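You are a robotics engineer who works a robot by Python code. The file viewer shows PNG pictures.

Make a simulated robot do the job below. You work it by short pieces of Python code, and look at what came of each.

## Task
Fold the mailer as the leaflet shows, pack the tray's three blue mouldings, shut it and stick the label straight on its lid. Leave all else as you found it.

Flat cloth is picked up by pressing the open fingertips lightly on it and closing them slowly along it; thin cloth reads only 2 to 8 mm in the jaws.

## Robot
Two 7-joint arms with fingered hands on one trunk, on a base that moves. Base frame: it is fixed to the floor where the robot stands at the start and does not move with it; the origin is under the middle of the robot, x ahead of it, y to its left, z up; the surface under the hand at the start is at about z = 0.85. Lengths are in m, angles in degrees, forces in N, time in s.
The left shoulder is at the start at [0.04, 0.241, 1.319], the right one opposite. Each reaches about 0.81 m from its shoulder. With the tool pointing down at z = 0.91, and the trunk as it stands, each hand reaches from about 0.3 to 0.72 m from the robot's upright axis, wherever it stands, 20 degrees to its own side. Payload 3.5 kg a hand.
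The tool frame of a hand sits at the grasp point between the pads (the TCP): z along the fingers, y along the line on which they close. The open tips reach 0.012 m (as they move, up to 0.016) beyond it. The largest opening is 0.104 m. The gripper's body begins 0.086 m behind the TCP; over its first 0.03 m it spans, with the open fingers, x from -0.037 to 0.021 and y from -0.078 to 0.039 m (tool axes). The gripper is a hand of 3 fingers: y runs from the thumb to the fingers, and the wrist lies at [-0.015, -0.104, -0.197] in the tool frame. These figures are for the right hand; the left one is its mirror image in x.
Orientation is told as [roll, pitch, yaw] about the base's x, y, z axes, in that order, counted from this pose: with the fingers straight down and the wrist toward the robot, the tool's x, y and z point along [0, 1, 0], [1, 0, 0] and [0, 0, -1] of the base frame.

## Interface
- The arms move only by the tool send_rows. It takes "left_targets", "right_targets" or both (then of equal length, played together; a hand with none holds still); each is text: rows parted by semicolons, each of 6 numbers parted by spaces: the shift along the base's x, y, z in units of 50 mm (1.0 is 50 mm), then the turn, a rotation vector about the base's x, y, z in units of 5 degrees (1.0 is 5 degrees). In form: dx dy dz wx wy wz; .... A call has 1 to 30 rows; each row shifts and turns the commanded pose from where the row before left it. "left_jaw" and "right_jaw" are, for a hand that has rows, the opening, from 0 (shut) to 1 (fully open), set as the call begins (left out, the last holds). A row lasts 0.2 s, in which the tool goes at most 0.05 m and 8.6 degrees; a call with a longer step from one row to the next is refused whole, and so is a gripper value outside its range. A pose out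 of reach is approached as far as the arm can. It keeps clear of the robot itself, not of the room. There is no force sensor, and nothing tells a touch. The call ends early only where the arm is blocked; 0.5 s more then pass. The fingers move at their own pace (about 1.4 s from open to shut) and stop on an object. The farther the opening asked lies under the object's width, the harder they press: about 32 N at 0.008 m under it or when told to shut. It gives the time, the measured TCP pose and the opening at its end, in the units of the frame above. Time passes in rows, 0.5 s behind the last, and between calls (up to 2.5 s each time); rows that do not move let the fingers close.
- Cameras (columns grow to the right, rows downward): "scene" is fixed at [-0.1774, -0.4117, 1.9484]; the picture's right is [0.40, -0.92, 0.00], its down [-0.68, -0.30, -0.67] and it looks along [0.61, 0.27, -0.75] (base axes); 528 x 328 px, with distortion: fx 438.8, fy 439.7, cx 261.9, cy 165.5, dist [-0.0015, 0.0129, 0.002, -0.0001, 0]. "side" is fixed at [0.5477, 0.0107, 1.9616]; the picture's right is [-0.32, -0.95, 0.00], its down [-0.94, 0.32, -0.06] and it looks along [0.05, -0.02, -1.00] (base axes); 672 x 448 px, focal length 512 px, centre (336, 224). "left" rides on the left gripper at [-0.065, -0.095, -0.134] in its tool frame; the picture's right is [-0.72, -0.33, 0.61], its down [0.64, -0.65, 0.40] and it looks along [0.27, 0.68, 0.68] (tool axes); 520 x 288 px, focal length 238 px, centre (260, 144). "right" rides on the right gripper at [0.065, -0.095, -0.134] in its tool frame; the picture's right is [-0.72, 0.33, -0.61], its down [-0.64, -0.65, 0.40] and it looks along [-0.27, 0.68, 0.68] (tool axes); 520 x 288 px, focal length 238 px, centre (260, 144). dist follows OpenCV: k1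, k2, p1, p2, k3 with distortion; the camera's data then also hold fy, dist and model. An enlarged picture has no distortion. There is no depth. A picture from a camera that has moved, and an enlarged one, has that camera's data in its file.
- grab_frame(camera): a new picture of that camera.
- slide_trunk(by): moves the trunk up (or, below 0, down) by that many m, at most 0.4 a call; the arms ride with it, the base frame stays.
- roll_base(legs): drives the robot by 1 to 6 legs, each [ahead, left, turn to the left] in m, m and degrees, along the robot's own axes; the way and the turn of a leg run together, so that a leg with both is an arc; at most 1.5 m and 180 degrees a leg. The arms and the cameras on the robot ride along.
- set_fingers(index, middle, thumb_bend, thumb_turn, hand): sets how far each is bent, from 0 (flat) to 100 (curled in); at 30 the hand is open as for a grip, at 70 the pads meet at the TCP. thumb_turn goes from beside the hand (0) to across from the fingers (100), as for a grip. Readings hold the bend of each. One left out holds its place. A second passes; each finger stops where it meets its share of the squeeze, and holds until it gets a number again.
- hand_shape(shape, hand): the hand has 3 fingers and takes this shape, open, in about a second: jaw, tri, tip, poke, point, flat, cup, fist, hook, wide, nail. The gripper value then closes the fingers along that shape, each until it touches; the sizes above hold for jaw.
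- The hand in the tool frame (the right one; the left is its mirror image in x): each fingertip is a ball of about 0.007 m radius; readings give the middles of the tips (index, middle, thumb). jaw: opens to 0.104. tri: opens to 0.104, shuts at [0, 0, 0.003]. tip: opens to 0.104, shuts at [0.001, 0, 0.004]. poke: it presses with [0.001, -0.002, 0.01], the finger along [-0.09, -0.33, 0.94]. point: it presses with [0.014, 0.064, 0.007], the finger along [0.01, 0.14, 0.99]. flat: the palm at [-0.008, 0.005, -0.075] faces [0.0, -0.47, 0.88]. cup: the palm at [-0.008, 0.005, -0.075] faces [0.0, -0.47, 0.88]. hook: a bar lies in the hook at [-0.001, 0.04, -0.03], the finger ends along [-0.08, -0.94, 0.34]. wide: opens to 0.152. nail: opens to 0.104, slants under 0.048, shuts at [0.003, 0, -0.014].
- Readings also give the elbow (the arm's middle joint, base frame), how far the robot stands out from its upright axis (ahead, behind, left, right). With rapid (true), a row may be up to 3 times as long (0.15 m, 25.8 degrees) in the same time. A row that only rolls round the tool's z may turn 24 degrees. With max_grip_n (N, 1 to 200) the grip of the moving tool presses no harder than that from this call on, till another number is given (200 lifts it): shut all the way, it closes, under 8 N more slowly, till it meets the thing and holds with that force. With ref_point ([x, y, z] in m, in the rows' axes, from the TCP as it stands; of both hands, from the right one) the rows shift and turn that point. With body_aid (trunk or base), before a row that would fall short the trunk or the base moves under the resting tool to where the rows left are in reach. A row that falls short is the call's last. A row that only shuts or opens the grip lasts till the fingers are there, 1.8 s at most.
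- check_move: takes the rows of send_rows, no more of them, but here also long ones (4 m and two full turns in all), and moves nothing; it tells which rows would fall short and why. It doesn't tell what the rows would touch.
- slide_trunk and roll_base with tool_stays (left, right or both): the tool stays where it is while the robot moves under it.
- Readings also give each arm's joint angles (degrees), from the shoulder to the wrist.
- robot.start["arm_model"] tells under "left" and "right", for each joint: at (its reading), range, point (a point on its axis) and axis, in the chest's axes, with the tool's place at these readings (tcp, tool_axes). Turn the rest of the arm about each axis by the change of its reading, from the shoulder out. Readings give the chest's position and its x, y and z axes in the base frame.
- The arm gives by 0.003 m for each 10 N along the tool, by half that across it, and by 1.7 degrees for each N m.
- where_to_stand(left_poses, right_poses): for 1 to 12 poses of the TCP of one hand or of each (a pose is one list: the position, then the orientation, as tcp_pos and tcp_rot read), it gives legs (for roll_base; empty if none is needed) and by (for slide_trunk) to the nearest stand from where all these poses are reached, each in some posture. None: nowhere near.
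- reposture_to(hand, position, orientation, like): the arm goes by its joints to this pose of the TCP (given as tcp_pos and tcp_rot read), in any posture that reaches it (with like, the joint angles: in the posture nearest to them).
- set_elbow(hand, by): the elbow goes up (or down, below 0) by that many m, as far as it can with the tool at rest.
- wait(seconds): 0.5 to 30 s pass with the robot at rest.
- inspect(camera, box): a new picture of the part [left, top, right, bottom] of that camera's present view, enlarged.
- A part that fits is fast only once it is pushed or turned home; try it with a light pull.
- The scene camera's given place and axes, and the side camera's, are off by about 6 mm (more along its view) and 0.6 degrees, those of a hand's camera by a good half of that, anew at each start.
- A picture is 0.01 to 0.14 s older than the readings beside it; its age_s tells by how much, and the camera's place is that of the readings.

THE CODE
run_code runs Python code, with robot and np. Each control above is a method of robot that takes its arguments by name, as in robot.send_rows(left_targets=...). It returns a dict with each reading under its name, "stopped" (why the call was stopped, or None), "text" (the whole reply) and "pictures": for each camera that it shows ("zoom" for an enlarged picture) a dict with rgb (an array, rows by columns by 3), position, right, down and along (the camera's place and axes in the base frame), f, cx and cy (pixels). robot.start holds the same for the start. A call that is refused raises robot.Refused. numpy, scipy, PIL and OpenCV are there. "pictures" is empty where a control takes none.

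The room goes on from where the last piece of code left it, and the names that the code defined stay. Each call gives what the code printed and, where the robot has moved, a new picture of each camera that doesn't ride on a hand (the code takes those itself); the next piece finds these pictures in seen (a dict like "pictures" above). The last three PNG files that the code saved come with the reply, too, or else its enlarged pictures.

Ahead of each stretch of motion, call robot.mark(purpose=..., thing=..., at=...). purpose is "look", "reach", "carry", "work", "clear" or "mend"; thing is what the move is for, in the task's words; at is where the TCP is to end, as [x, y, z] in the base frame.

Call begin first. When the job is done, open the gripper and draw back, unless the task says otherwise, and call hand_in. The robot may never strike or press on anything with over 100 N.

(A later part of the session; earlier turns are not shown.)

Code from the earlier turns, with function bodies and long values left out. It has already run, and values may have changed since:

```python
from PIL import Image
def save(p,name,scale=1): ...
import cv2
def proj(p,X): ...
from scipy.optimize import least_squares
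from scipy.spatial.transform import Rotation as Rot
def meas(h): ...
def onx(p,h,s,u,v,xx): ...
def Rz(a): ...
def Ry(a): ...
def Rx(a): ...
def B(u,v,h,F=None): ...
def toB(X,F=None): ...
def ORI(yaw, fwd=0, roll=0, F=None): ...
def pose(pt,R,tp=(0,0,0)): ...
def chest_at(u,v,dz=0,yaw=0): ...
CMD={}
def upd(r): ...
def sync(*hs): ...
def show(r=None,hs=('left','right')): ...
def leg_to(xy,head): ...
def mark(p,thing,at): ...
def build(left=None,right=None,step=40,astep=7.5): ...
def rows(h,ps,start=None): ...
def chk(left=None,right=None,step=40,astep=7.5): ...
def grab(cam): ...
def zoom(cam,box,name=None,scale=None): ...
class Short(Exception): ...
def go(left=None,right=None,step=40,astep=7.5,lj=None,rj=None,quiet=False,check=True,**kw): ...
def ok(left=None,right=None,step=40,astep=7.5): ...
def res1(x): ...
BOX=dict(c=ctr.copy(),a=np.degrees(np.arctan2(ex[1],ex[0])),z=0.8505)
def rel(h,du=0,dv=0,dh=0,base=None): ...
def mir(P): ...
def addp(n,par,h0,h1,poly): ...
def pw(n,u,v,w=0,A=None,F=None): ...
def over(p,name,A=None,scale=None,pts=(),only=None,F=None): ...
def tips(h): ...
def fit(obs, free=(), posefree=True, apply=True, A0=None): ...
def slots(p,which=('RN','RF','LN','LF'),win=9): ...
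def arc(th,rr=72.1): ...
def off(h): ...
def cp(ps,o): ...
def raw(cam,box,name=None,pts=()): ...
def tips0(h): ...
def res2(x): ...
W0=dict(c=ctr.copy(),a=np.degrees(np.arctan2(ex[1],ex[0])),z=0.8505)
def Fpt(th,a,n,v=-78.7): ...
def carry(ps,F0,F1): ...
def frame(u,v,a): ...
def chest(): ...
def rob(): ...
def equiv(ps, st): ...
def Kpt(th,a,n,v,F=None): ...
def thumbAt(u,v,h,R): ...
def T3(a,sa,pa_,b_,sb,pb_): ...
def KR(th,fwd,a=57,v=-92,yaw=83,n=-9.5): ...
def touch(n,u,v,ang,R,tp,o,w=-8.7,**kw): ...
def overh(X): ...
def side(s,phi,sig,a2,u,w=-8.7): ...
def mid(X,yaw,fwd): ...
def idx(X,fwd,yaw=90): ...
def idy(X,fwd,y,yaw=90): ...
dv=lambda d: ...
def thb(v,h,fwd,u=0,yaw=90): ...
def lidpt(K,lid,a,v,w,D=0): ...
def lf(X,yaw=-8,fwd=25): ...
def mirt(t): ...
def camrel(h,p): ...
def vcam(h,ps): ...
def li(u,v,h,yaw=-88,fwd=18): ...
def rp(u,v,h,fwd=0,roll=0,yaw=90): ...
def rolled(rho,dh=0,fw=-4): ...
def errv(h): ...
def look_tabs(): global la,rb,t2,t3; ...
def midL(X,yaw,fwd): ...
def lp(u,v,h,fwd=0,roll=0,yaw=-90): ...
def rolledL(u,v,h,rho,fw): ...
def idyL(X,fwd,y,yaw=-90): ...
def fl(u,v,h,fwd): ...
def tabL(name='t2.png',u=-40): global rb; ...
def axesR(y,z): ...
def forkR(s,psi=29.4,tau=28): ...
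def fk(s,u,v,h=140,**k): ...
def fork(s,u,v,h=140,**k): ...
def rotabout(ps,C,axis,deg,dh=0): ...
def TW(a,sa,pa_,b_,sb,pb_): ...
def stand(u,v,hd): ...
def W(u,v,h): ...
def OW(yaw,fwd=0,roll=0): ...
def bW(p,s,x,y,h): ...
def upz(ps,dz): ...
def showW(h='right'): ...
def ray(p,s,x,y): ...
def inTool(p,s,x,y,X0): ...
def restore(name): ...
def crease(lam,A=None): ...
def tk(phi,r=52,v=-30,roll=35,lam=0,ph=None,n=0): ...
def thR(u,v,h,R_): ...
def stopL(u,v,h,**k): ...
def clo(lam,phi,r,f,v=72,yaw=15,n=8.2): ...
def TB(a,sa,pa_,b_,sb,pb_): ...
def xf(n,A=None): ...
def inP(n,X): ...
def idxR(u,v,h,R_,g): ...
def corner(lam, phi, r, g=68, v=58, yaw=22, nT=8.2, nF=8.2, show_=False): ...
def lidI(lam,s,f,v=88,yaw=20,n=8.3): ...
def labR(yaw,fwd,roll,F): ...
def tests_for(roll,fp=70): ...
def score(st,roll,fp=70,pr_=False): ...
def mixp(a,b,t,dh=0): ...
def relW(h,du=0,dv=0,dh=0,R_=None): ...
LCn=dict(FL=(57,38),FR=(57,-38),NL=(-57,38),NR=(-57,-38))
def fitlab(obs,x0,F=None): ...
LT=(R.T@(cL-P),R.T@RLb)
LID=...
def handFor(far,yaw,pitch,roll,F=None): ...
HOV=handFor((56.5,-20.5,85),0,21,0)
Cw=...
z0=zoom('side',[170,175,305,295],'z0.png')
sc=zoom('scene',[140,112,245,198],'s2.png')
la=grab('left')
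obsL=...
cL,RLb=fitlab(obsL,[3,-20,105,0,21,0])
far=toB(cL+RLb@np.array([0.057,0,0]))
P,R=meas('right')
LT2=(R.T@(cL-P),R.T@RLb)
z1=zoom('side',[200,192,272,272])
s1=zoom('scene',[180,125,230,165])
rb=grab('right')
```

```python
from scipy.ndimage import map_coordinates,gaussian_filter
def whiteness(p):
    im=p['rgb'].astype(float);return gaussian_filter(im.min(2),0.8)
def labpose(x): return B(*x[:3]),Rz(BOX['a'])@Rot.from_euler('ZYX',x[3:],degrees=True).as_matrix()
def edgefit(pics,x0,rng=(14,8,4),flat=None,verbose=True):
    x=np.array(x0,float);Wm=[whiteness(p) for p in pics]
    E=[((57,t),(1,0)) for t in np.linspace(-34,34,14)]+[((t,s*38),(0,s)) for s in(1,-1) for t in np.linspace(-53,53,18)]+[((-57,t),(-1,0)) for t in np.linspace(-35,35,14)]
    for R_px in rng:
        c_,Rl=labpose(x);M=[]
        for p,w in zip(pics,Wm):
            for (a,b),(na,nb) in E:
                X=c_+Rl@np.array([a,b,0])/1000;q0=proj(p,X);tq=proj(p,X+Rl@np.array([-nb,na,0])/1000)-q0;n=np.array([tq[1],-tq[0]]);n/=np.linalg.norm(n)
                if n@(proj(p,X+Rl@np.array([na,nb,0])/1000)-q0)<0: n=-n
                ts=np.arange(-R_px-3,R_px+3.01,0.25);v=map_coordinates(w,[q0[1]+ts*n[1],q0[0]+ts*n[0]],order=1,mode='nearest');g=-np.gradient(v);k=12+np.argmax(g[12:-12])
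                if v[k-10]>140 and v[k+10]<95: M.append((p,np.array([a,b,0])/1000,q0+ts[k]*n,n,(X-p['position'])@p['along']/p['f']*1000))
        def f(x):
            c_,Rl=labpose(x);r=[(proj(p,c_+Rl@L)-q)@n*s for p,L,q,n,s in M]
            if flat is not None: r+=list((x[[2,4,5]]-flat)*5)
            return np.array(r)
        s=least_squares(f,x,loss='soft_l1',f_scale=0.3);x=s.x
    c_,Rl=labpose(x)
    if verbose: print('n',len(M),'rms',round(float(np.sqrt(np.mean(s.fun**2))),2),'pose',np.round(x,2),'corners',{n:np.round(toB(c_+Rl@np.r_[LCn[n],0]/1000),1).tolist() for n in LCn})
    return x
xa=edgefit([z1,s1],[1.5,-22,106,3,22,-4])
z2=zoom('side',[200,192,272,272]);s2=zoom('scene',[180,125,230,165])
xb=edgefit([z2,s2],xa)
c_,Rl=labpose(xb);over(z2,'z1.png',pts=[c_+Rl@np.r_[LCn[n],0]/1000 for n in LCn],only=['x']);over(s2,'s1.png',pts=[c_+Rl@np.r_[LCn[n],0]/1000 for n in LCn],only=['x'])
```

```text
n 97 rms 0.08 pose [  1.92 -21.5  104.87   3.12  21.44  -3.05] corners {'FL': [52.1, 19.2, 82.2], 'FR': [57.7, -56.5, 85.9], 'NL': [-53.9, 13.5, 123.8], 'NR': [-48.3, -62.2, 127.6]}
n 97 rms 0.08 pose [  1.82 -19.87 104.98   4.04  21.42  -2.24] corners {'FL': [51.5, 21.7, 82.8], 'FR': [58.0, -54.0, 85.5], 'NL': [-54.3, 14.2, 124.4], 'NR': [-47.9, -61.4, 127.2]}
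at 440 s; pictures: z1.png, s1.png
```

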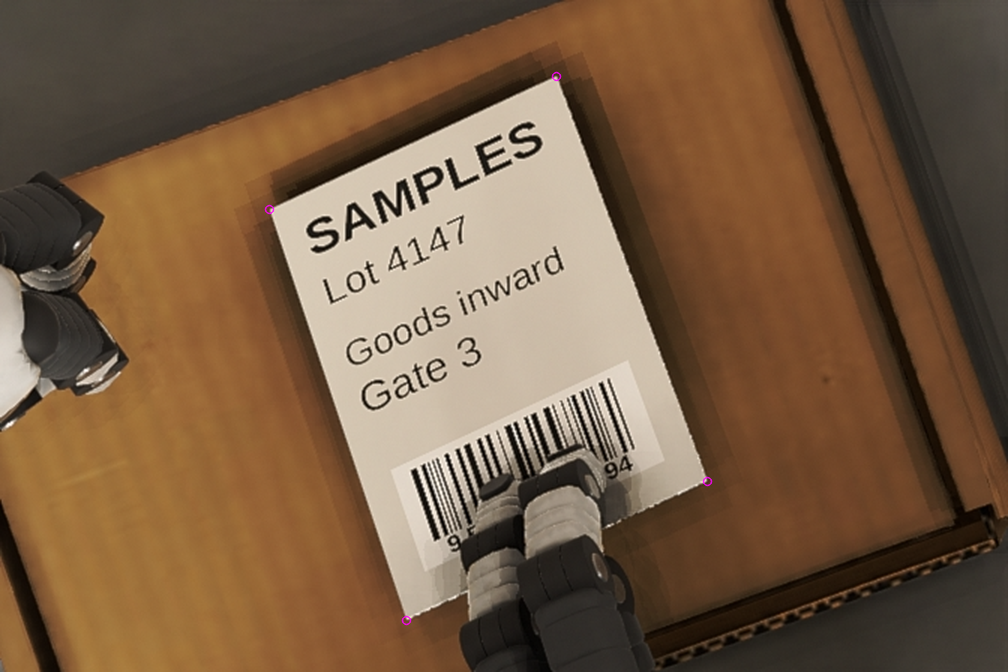

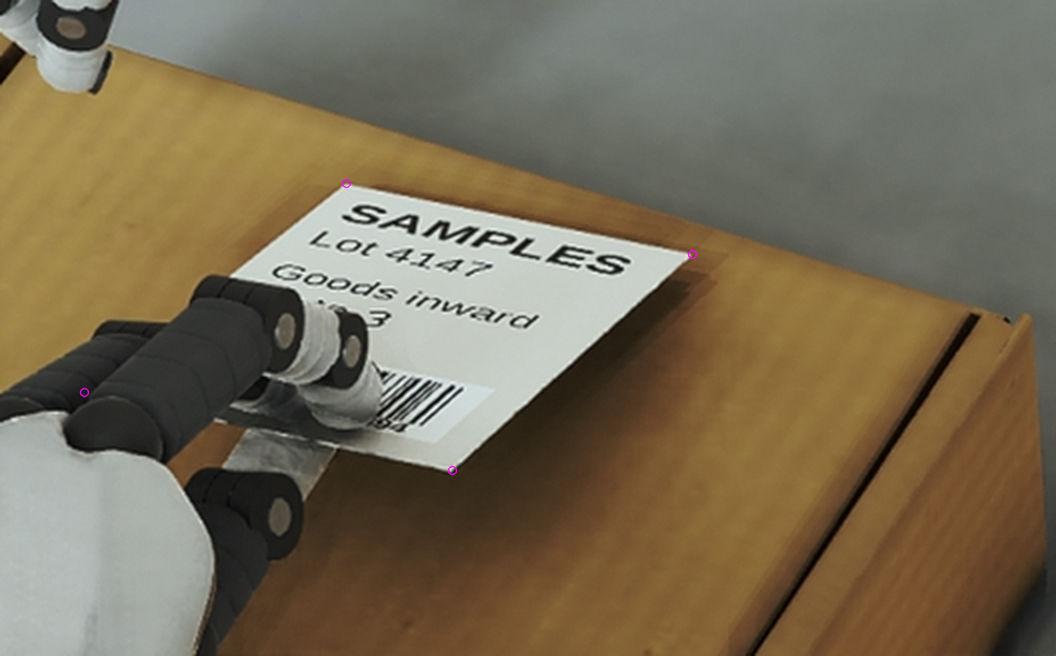

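```python
def look(x0,**k):
    global z2,s2
    z2=zoom('side',[200,192,272,272]);s2=zoom('scene',[180,125,230,170]);return edgefit([z2,s2],x0,**k)
def setLT(x):
    global LT
    c_,Rl=labpose(x);P,R=CMD['right'];LT=(R.T@(c_-P),R.T@Rl)   # relative to the commanded pose, so the arm's offset is included
def farOf(x): c_,Rl=labpose(x);return toB(c_+Rl@np.array([.057,0,0]))
xc=look(xb+[0,1.3,0,0.8,0,0.5]);setLT(xc)
mark('work','label',B(-47,-22,93))
H1=handFor((57.1,-21.3,80),-0.7,21,0);H2=handFor((57.1,-21.3,74.6),-0.7,20,0)
go(None,[H1,H2],step=6,astep=4,check=False,quiet=True)
xd=look([3.5,-20.5,94.5,0,20,0]);print('far',np.round(farOf(xd),1))
c_,Rl=labpose(xd);over(z2,'z1.png',pts=[c_+Rl@np.r_[LCn[n],0]/1000 for n in LCn],only=['x']);over(s2,'s1.png',pts=[c_+Rl@np.r_[LCn[n],0]/1000 for n in LCn],only=['x'])
la=grab('left');save(la,'l.png',2);show(None,['right'])
```

```text
n 98 rms 0.09 pose [  2.09 -20.44 104.55   2.    21.54  -0.14] corners {'FL': [53.7, 19.4, 83.5], 'FR': [56.4, -56.6, 83.7], 'NL': [-52.3, 15.7, 125.4], 'NR': [-49.5, -60.3, 125.6]}
n 102 rms 0.11 pose [  3.89 -20.54  95.18  -0.97  20.08   0.46] corners {'FL': [58.2, 16.6, 75.9], 'FR': [56.7, -59.4, 75.3], 'NL': [-48.9, 18.4, 115.0], 'NR': [-50.4, -57.6, 114.5]}
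far [ 57.4 -21.4  75.6]
right tcp [-43.3 -23.  111.6] gap 0.0  err(meas-cmd) [-1.3 -1.3  0.8] mm 0.1 deg q [ 51  -6 -95  68 -67 -79 103]
    tips [[-37.4, -15.2, 115.3], [-39.7, -32.7, 115.6], [-41.0, -21.1, 106.9]] [70.0, 71.0, 70.0, 100.0]
at 446 s; pictures: scene, side, z1.png, s1.png, l.png
```

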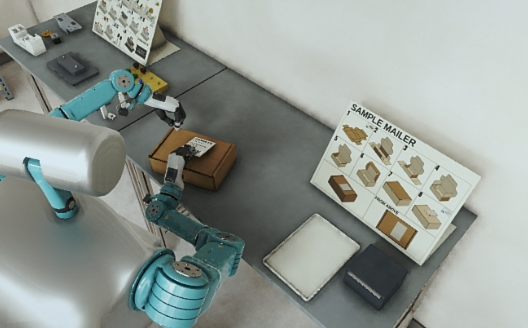

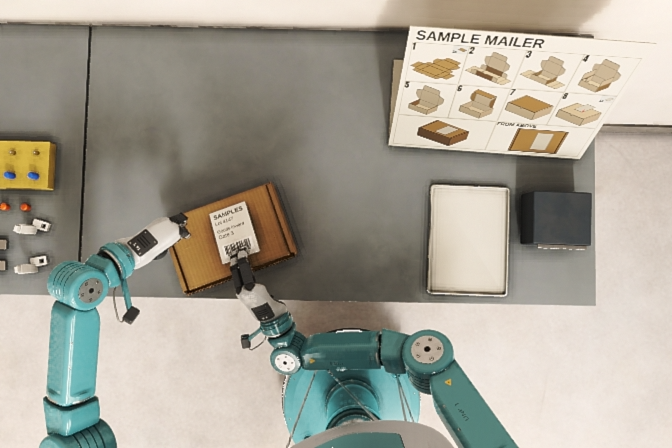

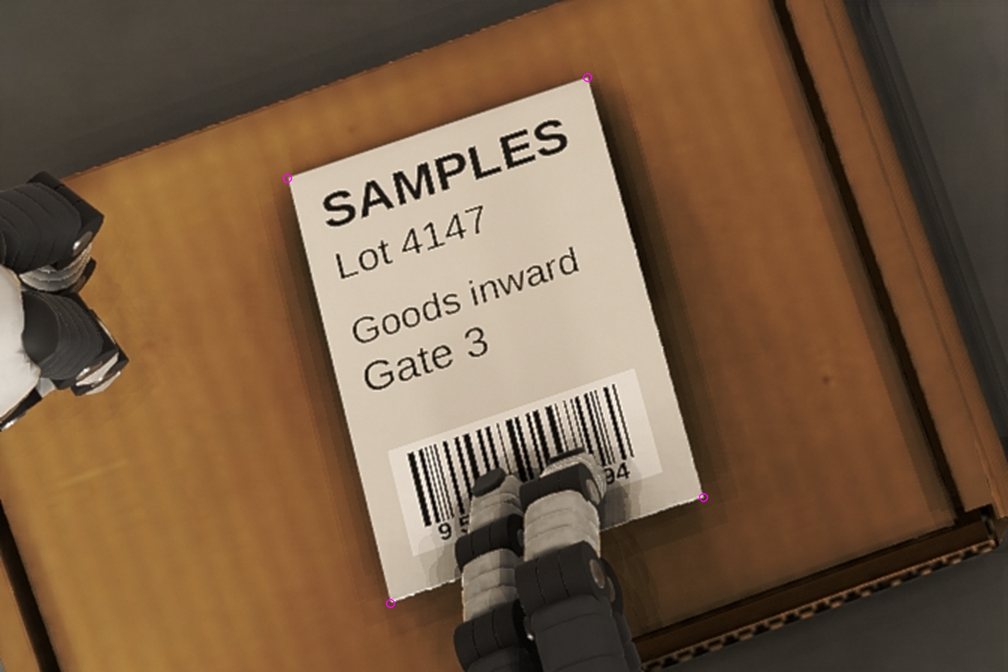

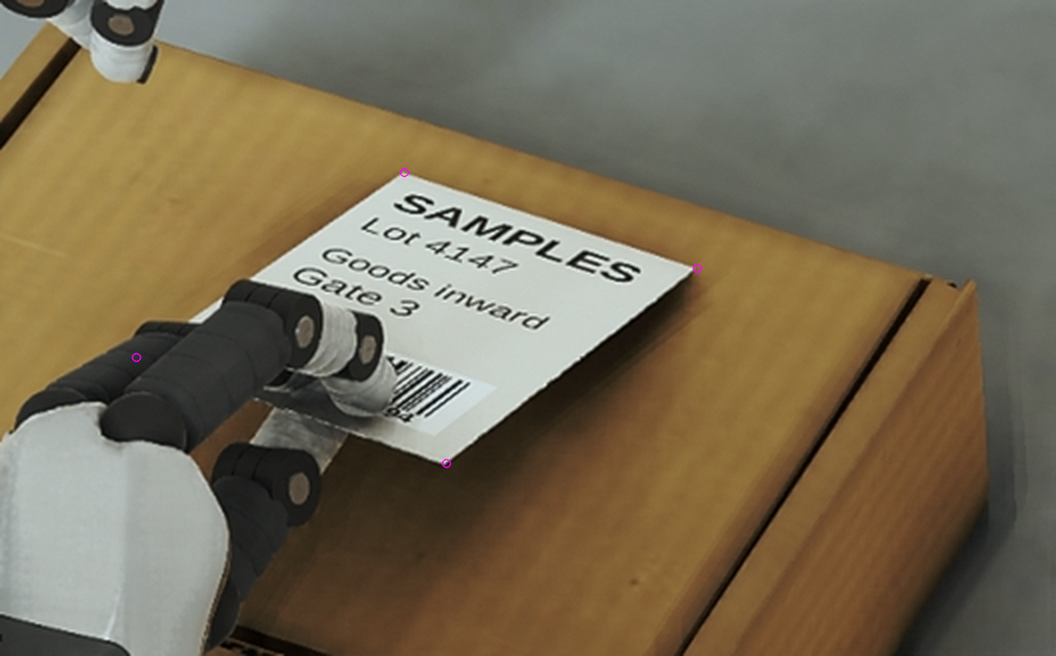

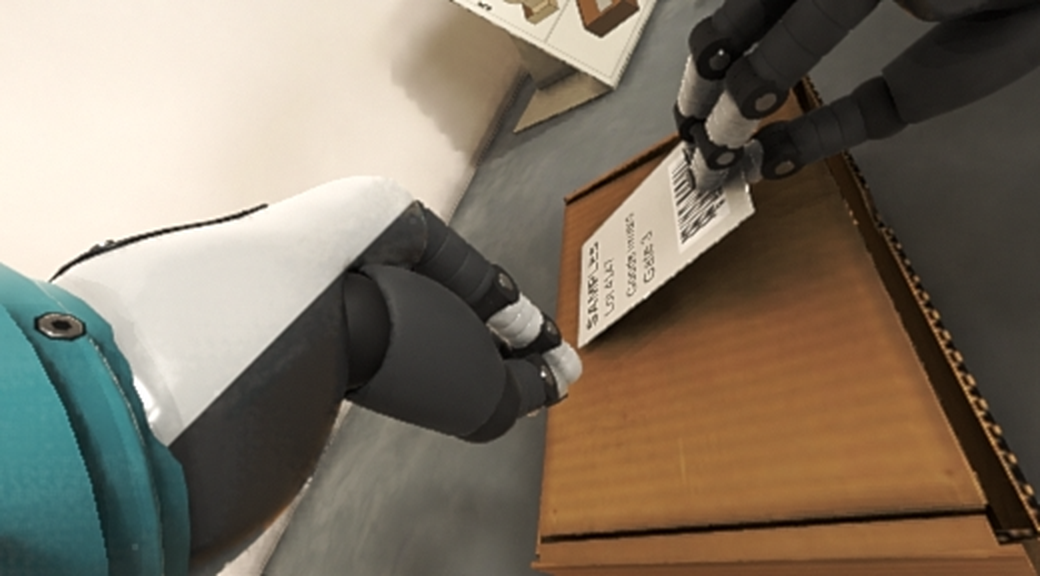

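```python
def corrected(ps,x,gain=1.0):
    fa=farOf(x);ye=x[3]+np.degrees(np.arctan(np.tan(np.radians(x[5]))*np.sin(np.radians(x[4]))))*-1
    q_=rotabout(ps,B(*fa),(0,0,1),(-0.2-ye)*gain)
    print('far',np.round(fa,1),'edge yaw',round(ye,2))
    return (q_[0]+Rz(BOX['a'])@np.array([57.1-fa[0],-20.5-fa[1],0])/1000*gain,q_[1])
xe=look(xd)
p0=corrected(CMD['right'],xe);Cp=p0[0]+p0[1]@np.array([0,0,.0035])
def low(t):
    a=np.radians(20-9.4*t);q_=rotabout(p0,Cp,(0,1,0),8*t)
    return (q_[0]+Rz(BOX['a'])@np.array([-103.5*(np.cos(a)-np.cos(np.radians(20))),0,103.5*(np.sin(a)-np.sin(np.radians(20)))])/1000,q_[1])
oL=off('left');RLp=ORI(-68,12)
go([cp((B(40,22,116),RLp),oL),cp((B(46,-14,101),RLp),oL)],[low(0.5),low(1)],step=16,astep=2.1,check=False,quiet=True)
xf_=look([1,-20.5,86,-0.2,10.6,0]);print('far',np.round(farOf(xf_),1))
c_,Rl=labpose(xf_);over(z2,'z1.png',pts=[c_+Rl@np.r_[LCn[n],0]/1000 for n in LCn],only=['x']);over(s2,'s1.png',pts=[c_+Rl@np.r_[LCn[n],0]/1000 for n in LCn],only=['x'])
rb=grab('right');save(rb,'r.png',2);show()
```

```text
n 103 rms 0.12 pose [  3.92 -18.07  95.36   1.81  20.18   0.75] corners {'FL': [56.4, 21.6, 76.2], 'FR': [58.4, -54.4, 75.2], 'NL': [-50.6, 18.2, 115.5], 'NR': [-48.5, -57.8, 114.6]}
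far [ 57.4 -16.4  75.7] edge yaw 1.56
n 86 rms 0.1 pose [ -0.18 -21.37  84.93  -0.47  10.21   0.12] corners {'FL': [56.2, 16.2, 74.9], 'FR': [55.6, -59.8, 74.7], 'NL': [-56.0, 17.1, 95.1], 'NR': [-56.6, -58.9, 95.0]}
far [ 55.9 -21.8  74.8]
left tcp [ 45.1 -12.8 101. ] gap 0.0  err(meas-cmd) [-0.7 -0.6 -0.6] mm 0.3 deg q [ 66  30 -50  66  88 -60 -43]
    tips [[39.9, -17.1, 97.1], [56.9, -9.9, 99.7], [46.8, -12.4, 99.9]] [71.0, 72.0, 75.0, 100.0]
right tcp [-48.2 -23.8  94.6] gap 0.0  err(meas-cmd) [-1.5 -1.  -0.3] mm 0.2 deg q [ 50  -6 -92  73 -60 -78  96]
    tips [[-42.1, -16.1, 97.0], [-44.3, -34.6, 98.9], [-47.1, -23.1, 88.7]] [70.0, 71.0, 70.0, 100.0]
at 454 s; pictures: scene, side, z1.png, s1.png, r.png
```

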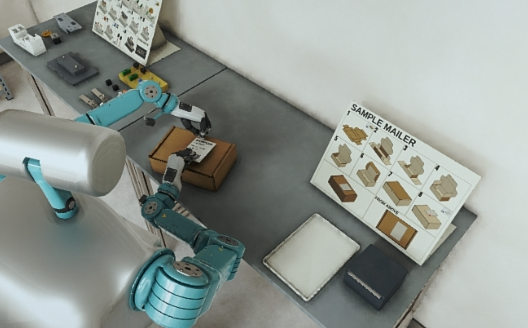

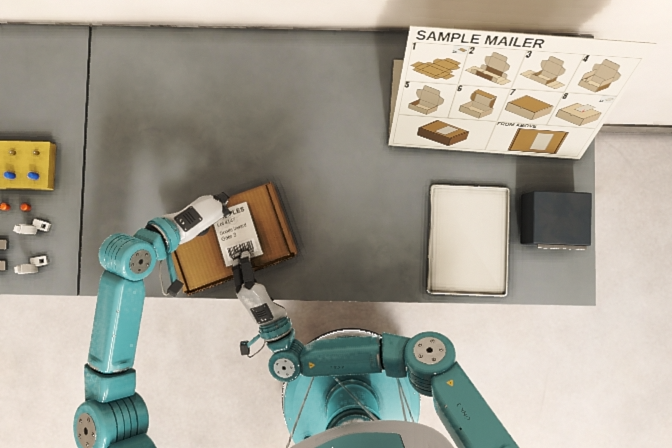

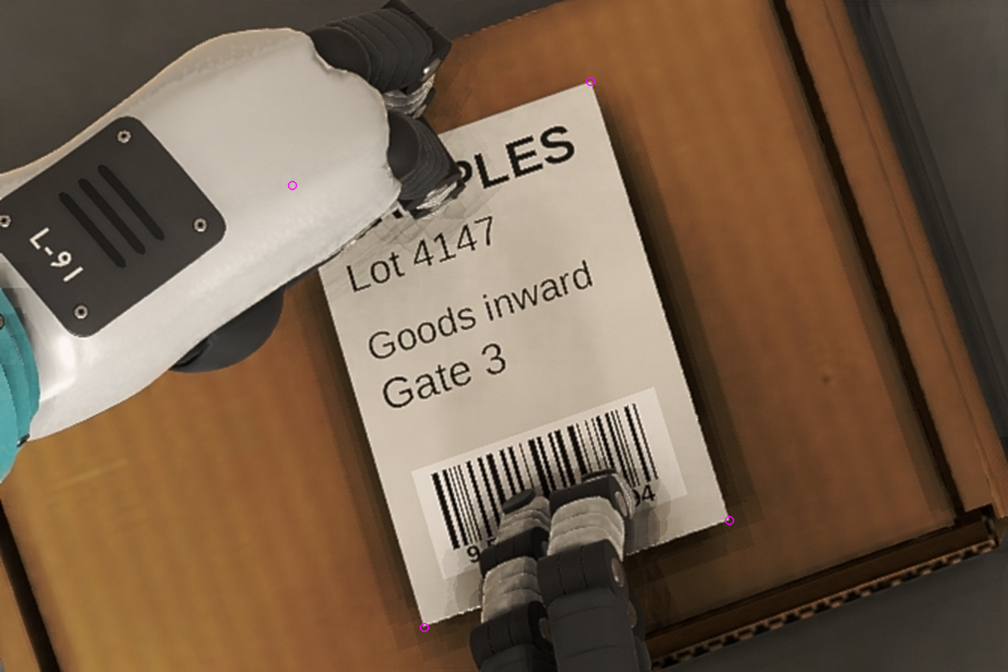

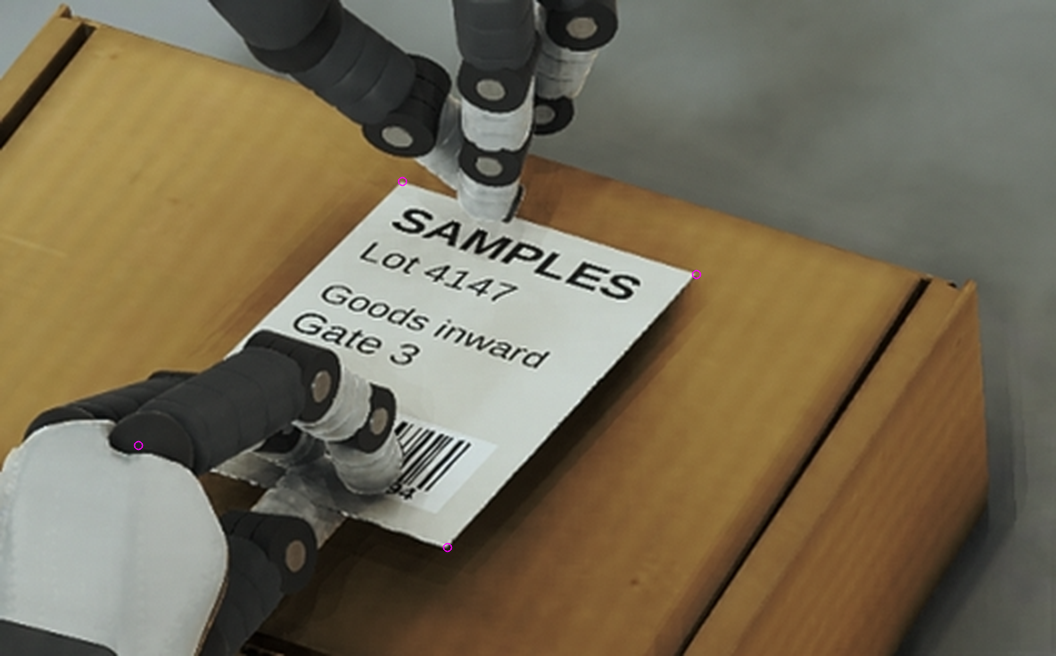

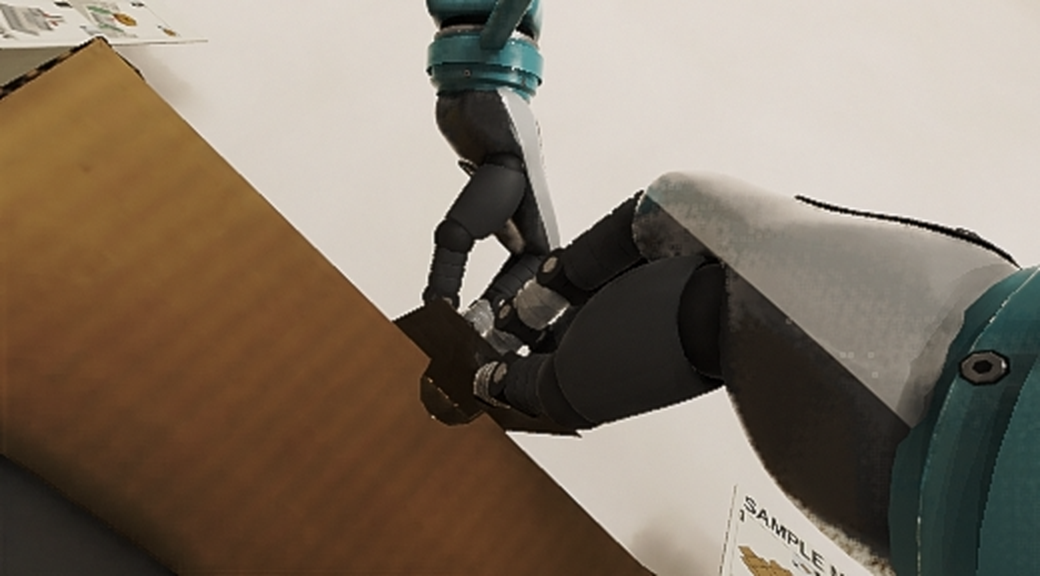

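```python
xg=look(xf_)
p0=corrected(CMD['right'],xg);oL=off('left')
PIN=(B(45.5,-16,87.0),RLp)
go([cp(upz(PIN,7),oL),cp(upz(PIN,3),oL),cp(PIN,oL)],[p0,None,None],step=8,check=False,quiet=True)
xh=look(xg);fa=farOf(xh);print('pinned: far',np.round(fa,1),'left err',errv('left'))
good=abs(xh[3]+0.2)<0.9 and abs(fa[0]-57.1)<3 and abs(fa[1]+20.5)<3
if good:
    mark('clear','label',rel('right',-48,0,32)[0])
    go([cp(upz(PIN,-0.8),oL),cp(upz(PIN,-2),oL),cp(upz(PIN,-3),oL),None],[rel('right',-1,0,4.5),rel('right',-14,0,4.5),rel('right',-28,0,6),rel('right',-48,0,32)],step=[5,5,8,18],rj=0.13,check=False,quiet=True)
    xi=look([0,-20.5,73,-0.2,-2.4,0],rng=(20,8,4))
show();c_,Rl=labpose(xi if good else xh);over(z2,'z1.png',pts=[c_+Rl@np.r_[LCn[n],0]/1000 for n in LCn],only=['x']);over(s2,'s1.png',pts=[c_+Rl@np.r_[LCn[n],0]/1000 for n in LCn],only=['x'])
la=grab('left');save(la,'l.png',2)
```

```text
n 84 rms 0.11 pose [ -0.23 -21.25  85.29  -0.59  10.07  -0.57] corners {'FL': [56.2, 16.2, 75.0], 'FR': [55.6, -59.8, 75.7], 'NL': [-56.0, 17.3, 94.9], 'NR': [-56.7, -58.7, 95.6]}
far [ 55.9 -21.8  75.3] edge yaw -0.49
n 83 rms 0.4 pose [  0.66 -20.63  85.14   0.3   10.44   0.07] corners {'FL': [56.5, 17.7, 74.9], 'FR': [56.9, -58.3, 74.8], 'NL': [-55.6, 17.1, 95.5], 'NR': [-55.2, -58.9, 95.4]}
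pinned: far [ 56.7 -20.3  74.8] left err (array([1.2, 0.2, 0.3]), array([-0.3,  0.1, -0.1]))
n 103 rms 0.32 pose [ -3.85 -20.14  72.96   0.18  -2.01  -0.3 ] corners {'FL': [53.0, 18.0, 74.8], 'FR': [53.2, -58.0, 75.2], 'NL': [-60.9, 17.7, 70.8], 'NR': [-60.7, -58.3, 71.2]}
left tcp [ 47.  -15.1  85. ] gap 0.0  err(meas-cmd) [0.8 0.3 0.4] mm 0.3 deg q [ 65  29 -49  64  87 -59 -45]
    tips [[42.4, -19.8, 82.3], [58.8, -12.2, 83.7], [48.6, -14.2, 84.4]] [71.0, 72.0, 75.0, 100.0]
right tcp [-95.  -24.1 126.2] gap 0.0134  err(meas-cmd) [-1.6 -2.1 -0.7] mm 0.2 deg q [ 47  -2 -92  89 -61 -83  86]
    tips [[-85.5, -17.0, 136.3], [-85.7, -33.2, 137.4], [-98.7, -25.4, 111.4]] [65.0, 65.0, 65.0, 100.0]
at 460 s; pictures: scene, side, z1.png, s1.png, l.png
```

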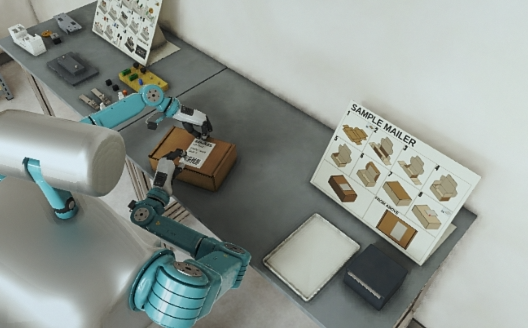

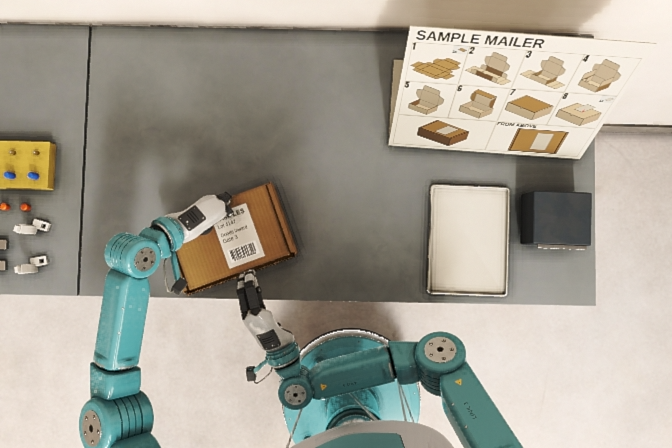

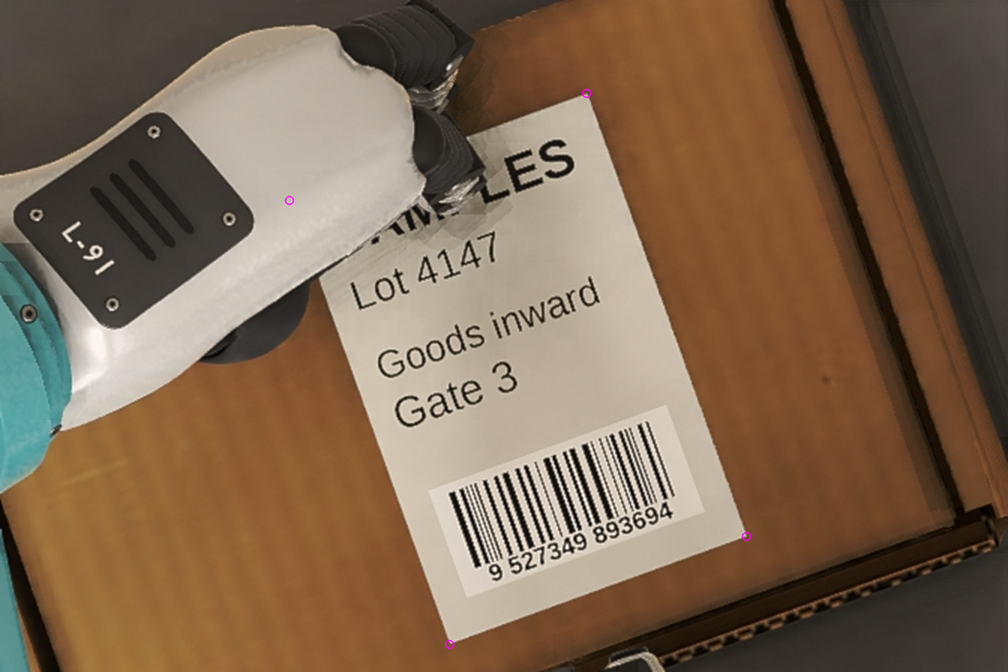

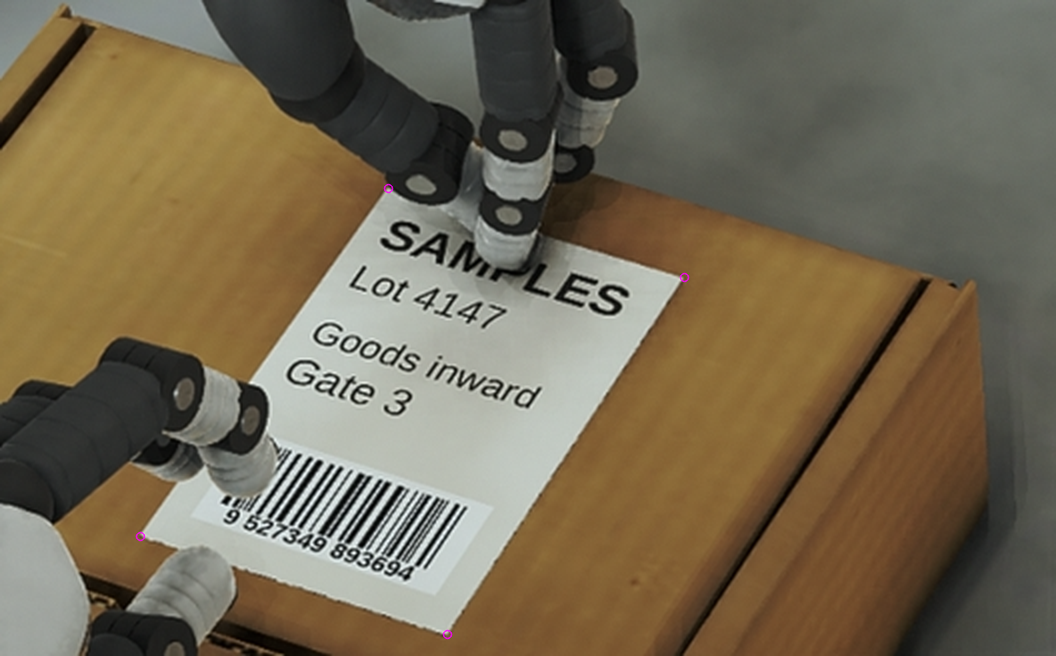

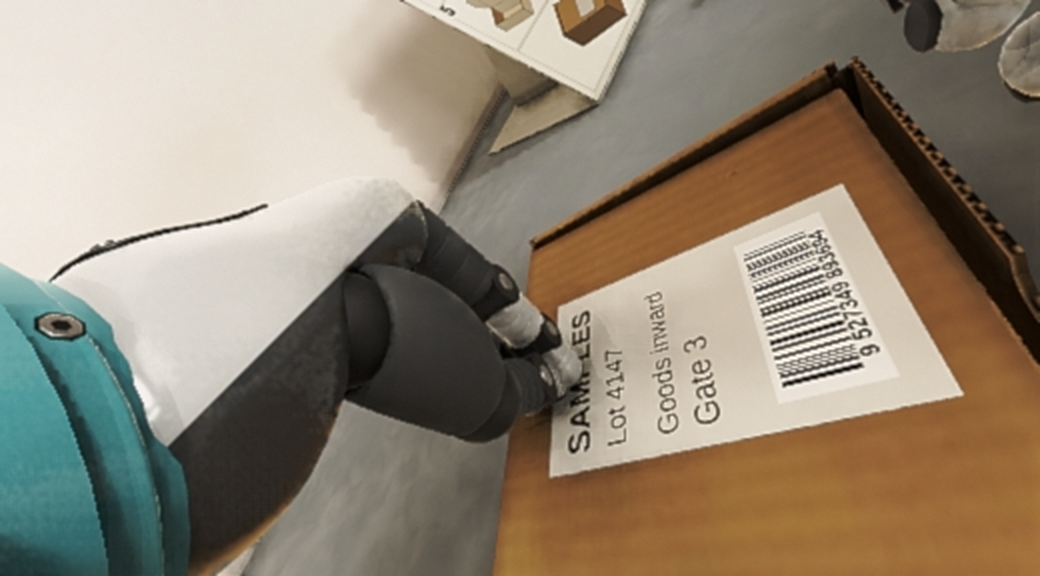

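```python
mark('work','label',rel('left',3.8,0,-0.4)[0])
go([rel('left',3.8,-0.2,-0.4)],None,step=2,check=False,quiet=True)
xj=look(xi);show(None,['left'])
c_,Rl=labpose(xj);over(z2,'z1.png',pts=[c_+Rl@np.r_[LCn[n],0]/1000 for n in LCn]+[B(*LID[2]),B(*LID[1])],only=['x'])
```

```text
n 103 rms 0.24 pose [ -3.83 -20.16  73.     0.16  -2.05  -0.17] corners {'FL': [53.0, 18.0, 74.9], 'FR': [53.2, -58.0, 75.1], 'NL': [-60.9, 17.7, 70.8], 'NR': [-60.7, -58.3, 71.1]}
left tcp [ 49.7 -16.4  86. ] gap 0.0  err(meas-cmd) [-0.3 -0.9  1.8] mm 0.3 deg q [ 65  28 -49  62  88 -59 -46]
    tips [[44.1, -20.1, 83.1], [60.8, -13.1, 84.4], [51.8, -16.6, 86.3]] [71.0, 72.0, 75.0, 100.0]
at 461 s; pictures: scene, side, z1.png
```

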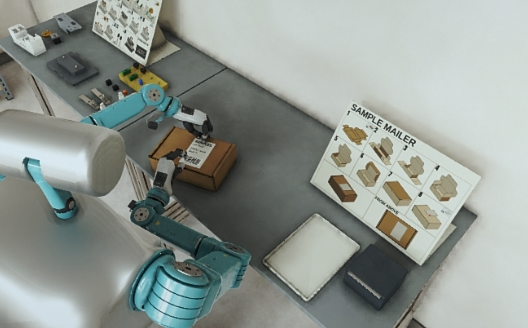

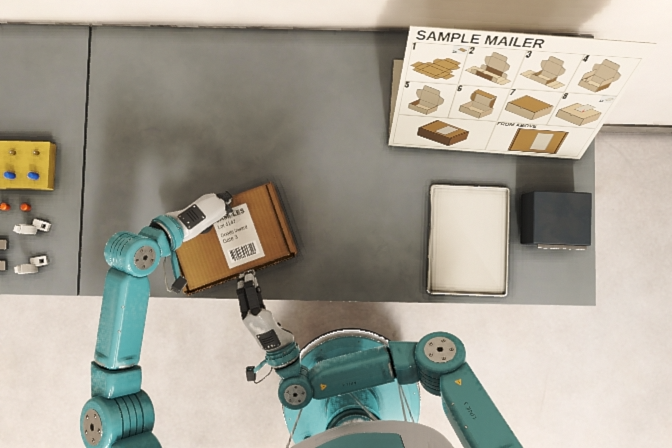

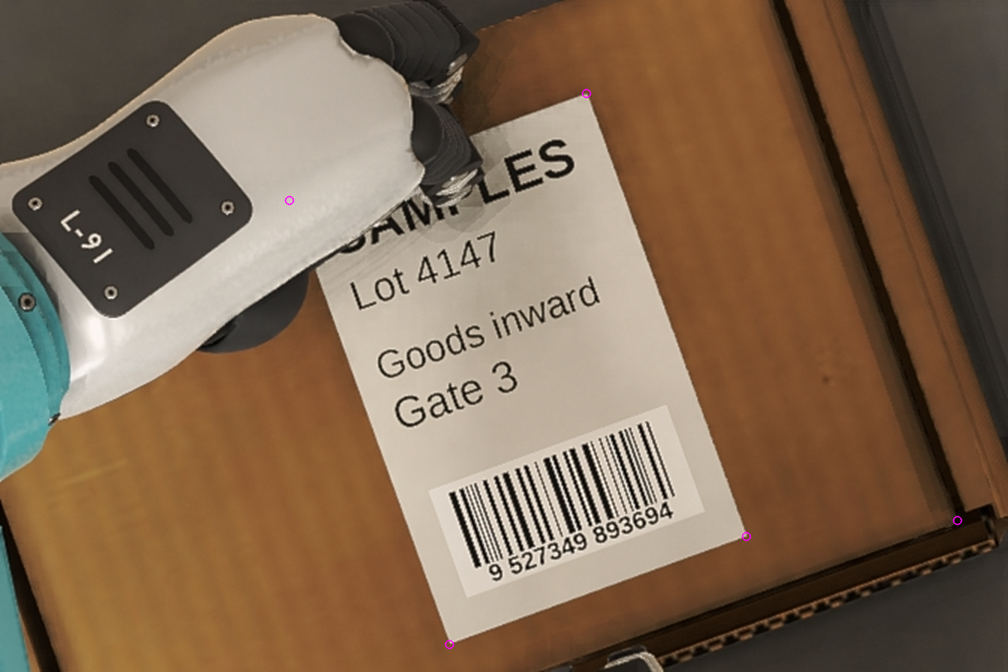

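```python
oL=np.array([0,0,-0.0005])
def dab(u,v,dh): return cp((B(u+5.5,v+4,73+0.036*(u+4)+11.3+dh),RLp),oL)
pts_=[(38,-45),(-45,-45),(-4,-20),(38,5),(-45,5)]
Rpark=(W(-95,-400,165),labR(6,55,0,W0))
mark('clear','label',Rpark[0])
print(ok(None,[rel('right',-5,-60,25),Rpark]))
go([dab(44,-20,-3),None],[rel('right',-5,-60,25),Rpark],step=[35,45],rj=0.8,quiet=True)
mark('work','label',dab(*pts_[-1],-3.5)[0])
prev=(44,-20)
for k,(u_,v_) in enumerate(pts_):
    go([dab(*prev,11),dab(u_,v_,11),dab(u_,v_,1),dab(u_,v_,-3.8),None],None,step=45,check=False,quiet=True)
    print((u_,v_),'index',np.round(toB(tips('left')[0]),1),'err',errv('left')[0]);prev=(u_,v_)
xk=look(xj)
c_,Rl=labpose(xk);over(z2,'z1.png',pts=[c_+Rl@np.r_[LCn[n],0]/1000 for n in LCn]+[B(*LID[2]),B(*LID[1])],only=['x'])
```

```text
['every row is in reach']
(38, -45) index [ 37.9 -45.3  83.2] err [ 0.3 -2.1  3.6]
(-45, -45) index [-45.9 -44.7  79.4] err [-0.5 -1.4  2.8]
(-4, -20) index [ -5.  -17.3  81. ] err [-0.6  0.9  2.9]
(38, 5) index [37.7  6.7 81.1] err [ 0.5 -0.2  2.3]
(-45, 5) index [-46.3   5.3  79.7] err [-0.6 -1.6  3.9]
n 106 rms 0.14 pose [ -3.99 -20.17  72.74   0.08  -1.9   -0.48] corners {'FL': [52.9, 17.9, 74.3], 'FR': [53.0, -58.1, 74.9], 'NL': [-61.0, 17.8, 70.5], 'NR': [-60.9, -58.2, 71.2]}
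at 470 s; pictures: scene, side, z1.png
```

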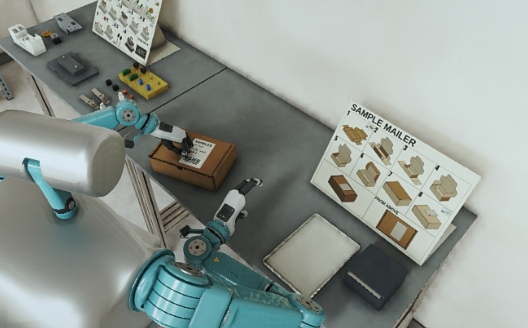

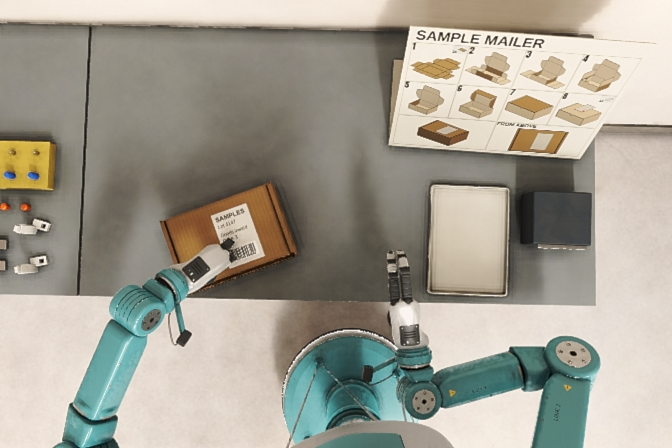

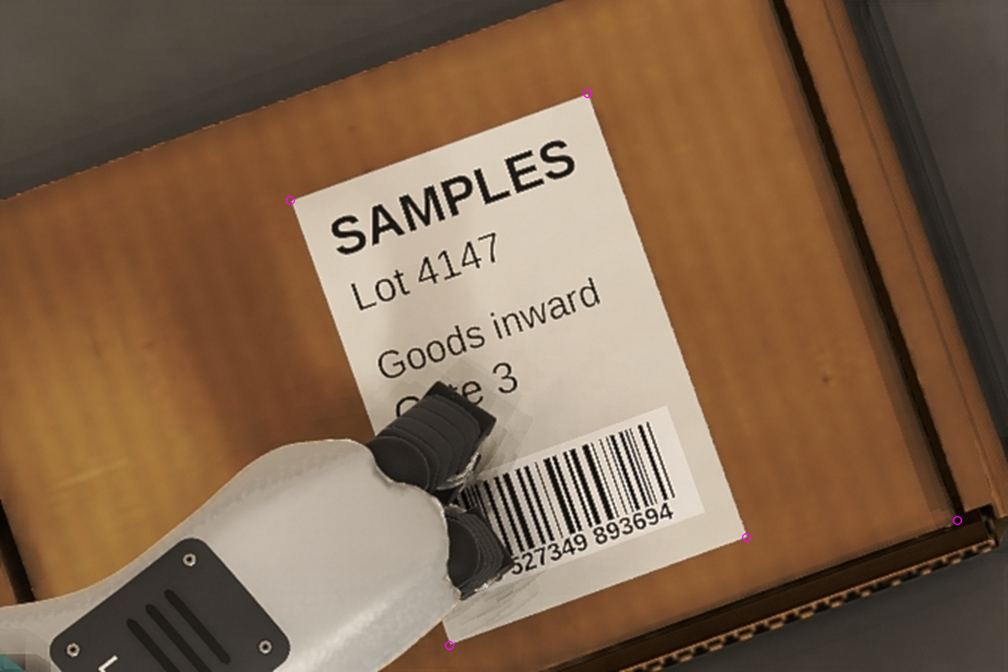

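```python
Lpark=(B(-60,190,185),ORI(-55,10))
mark('clear','mailer',Lpark[0])
go([dab(-45,5,14),dab(-46,25,55)],None,step=[12,35],check=False,quiet=True)
go([Lpark],None,step=45,lj=0.8)
z0=zoom('side',[150,170,310,305],'z0.png');sc=zoom('scene',[140,118,245,198],'s2.png')
xk=edgefit([z0,sc],xk)
la=grab('left');save(la,'l.png',2)
```

```text
left tcp [-61.4 191.5 184.6] gap 0.0819  err(meas-cmd) [-1.4  1.5 -0.4] mm 0.4 deg q [ 50  75 -36 103 102 -58 -30]
    tips [[-38.3, 148.1, 189.0], [-24.7, 157.5, 188.4], [-89.7, 231.5, 172.8]] [38.0, 38.0, 39.0, 99.0]
n 128 rms 0.16 pose [ -3.91 -20.15  73.28   0.14  -1.63   0.06] corners {'FL': [53.0, 18.0, 74.9], 'FR': [53.2, -58.0, 74.9], 'NL': [-61.0, 17.7, 71.7], 'NR': [-60.8, -58.3, 71.6]}
at 472 s; pictures: scene, side, z0.png, s2.png, l.png
```

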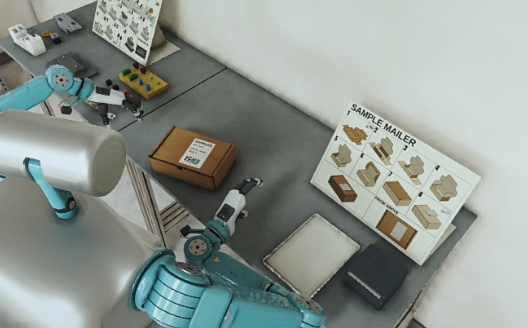

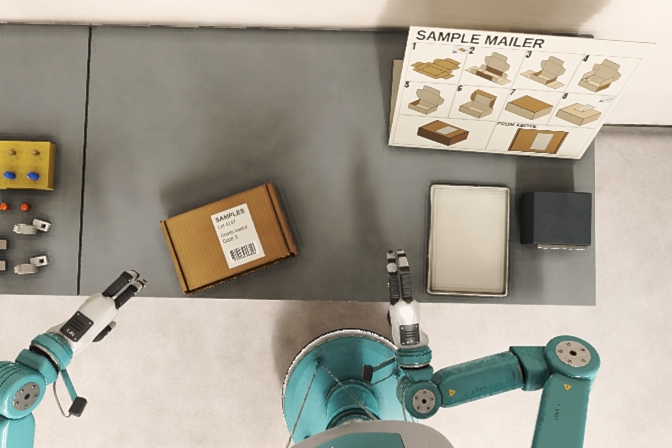

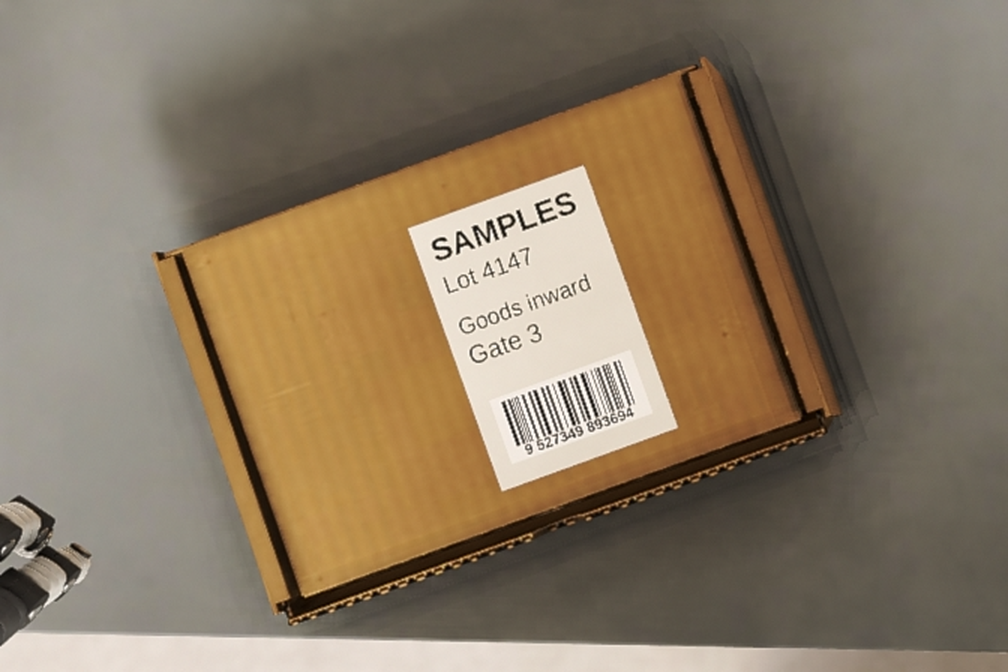

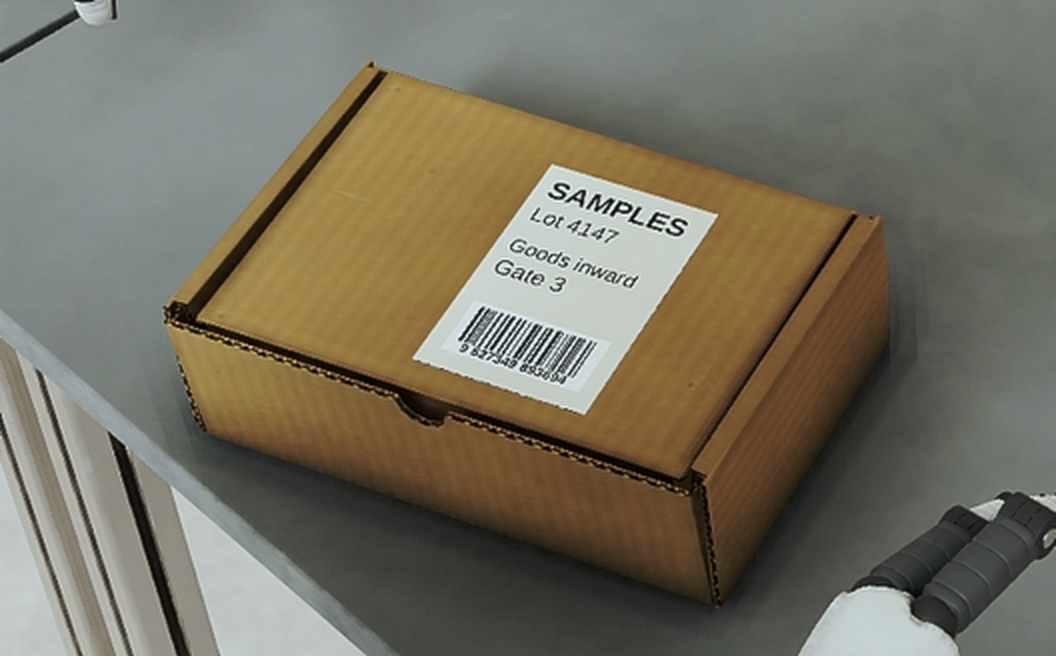

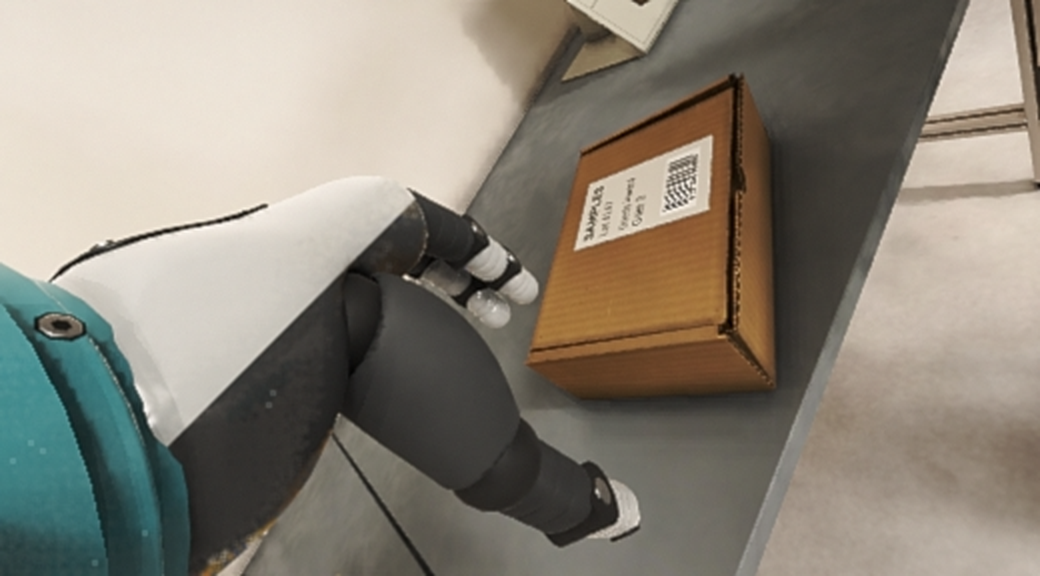

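```python
a0=robot.start['pictures']['side']['rgb'].astype(np.uint8);a1=robot.grab_frame(camera='side')['pictures']['side']['rgb'].astype(np.uint8)
Image.fromarray(np.vstack([a0[:330],a1[:330]])).resize((1008,990),Image.LANCZOS).save('z1.png')
b0=robot.start['pictures']['scene']['rgb'].astype(np.uint8);b1=robot.grab_frame(camera='scene')['pictures']['scene']['rgb'].astype(np.uint8)
Image.fromarray(np.vstack([b0,b1])).resize((845,1050),Image.LANCZOS).save('s1.png')
g0=cv2.cvtColor(a0,cv2.COLOR_RGB2GRAY);g1=cv2.cvtColor(a1,cv2.COLOR_RGB2GRAY)
for n,(x0,y0,x1,y1) in dict(tray_far=(424,178,516,192),dispenser=(516,186,596,203),leaflet=(400,30,620,150),yellow=(6,136,60,195),parts=(6,198,60,275)).items():
    m=cv2.matchTemplate(g1[y0-6:y1+6,x0-6:x1+6],g0[y0:y1,x0:x1],cv2.TM_CCOEFF_NORMED);_,mx,_,loc_=cv2.minMaxLoc(m);print(n,'shift px',loc_[0]-6,loc_[1]-6,round(mx,2))
```

```text
tray_far shift px 0 0 0.62
dispenser shift px 0 0 1.0
leaflet shift px 0 0 0.97
yellow shift px 0 0 0.97
parts shift px 0 0 0.93
at 472 s; pictures: z1.png, s1.png
```

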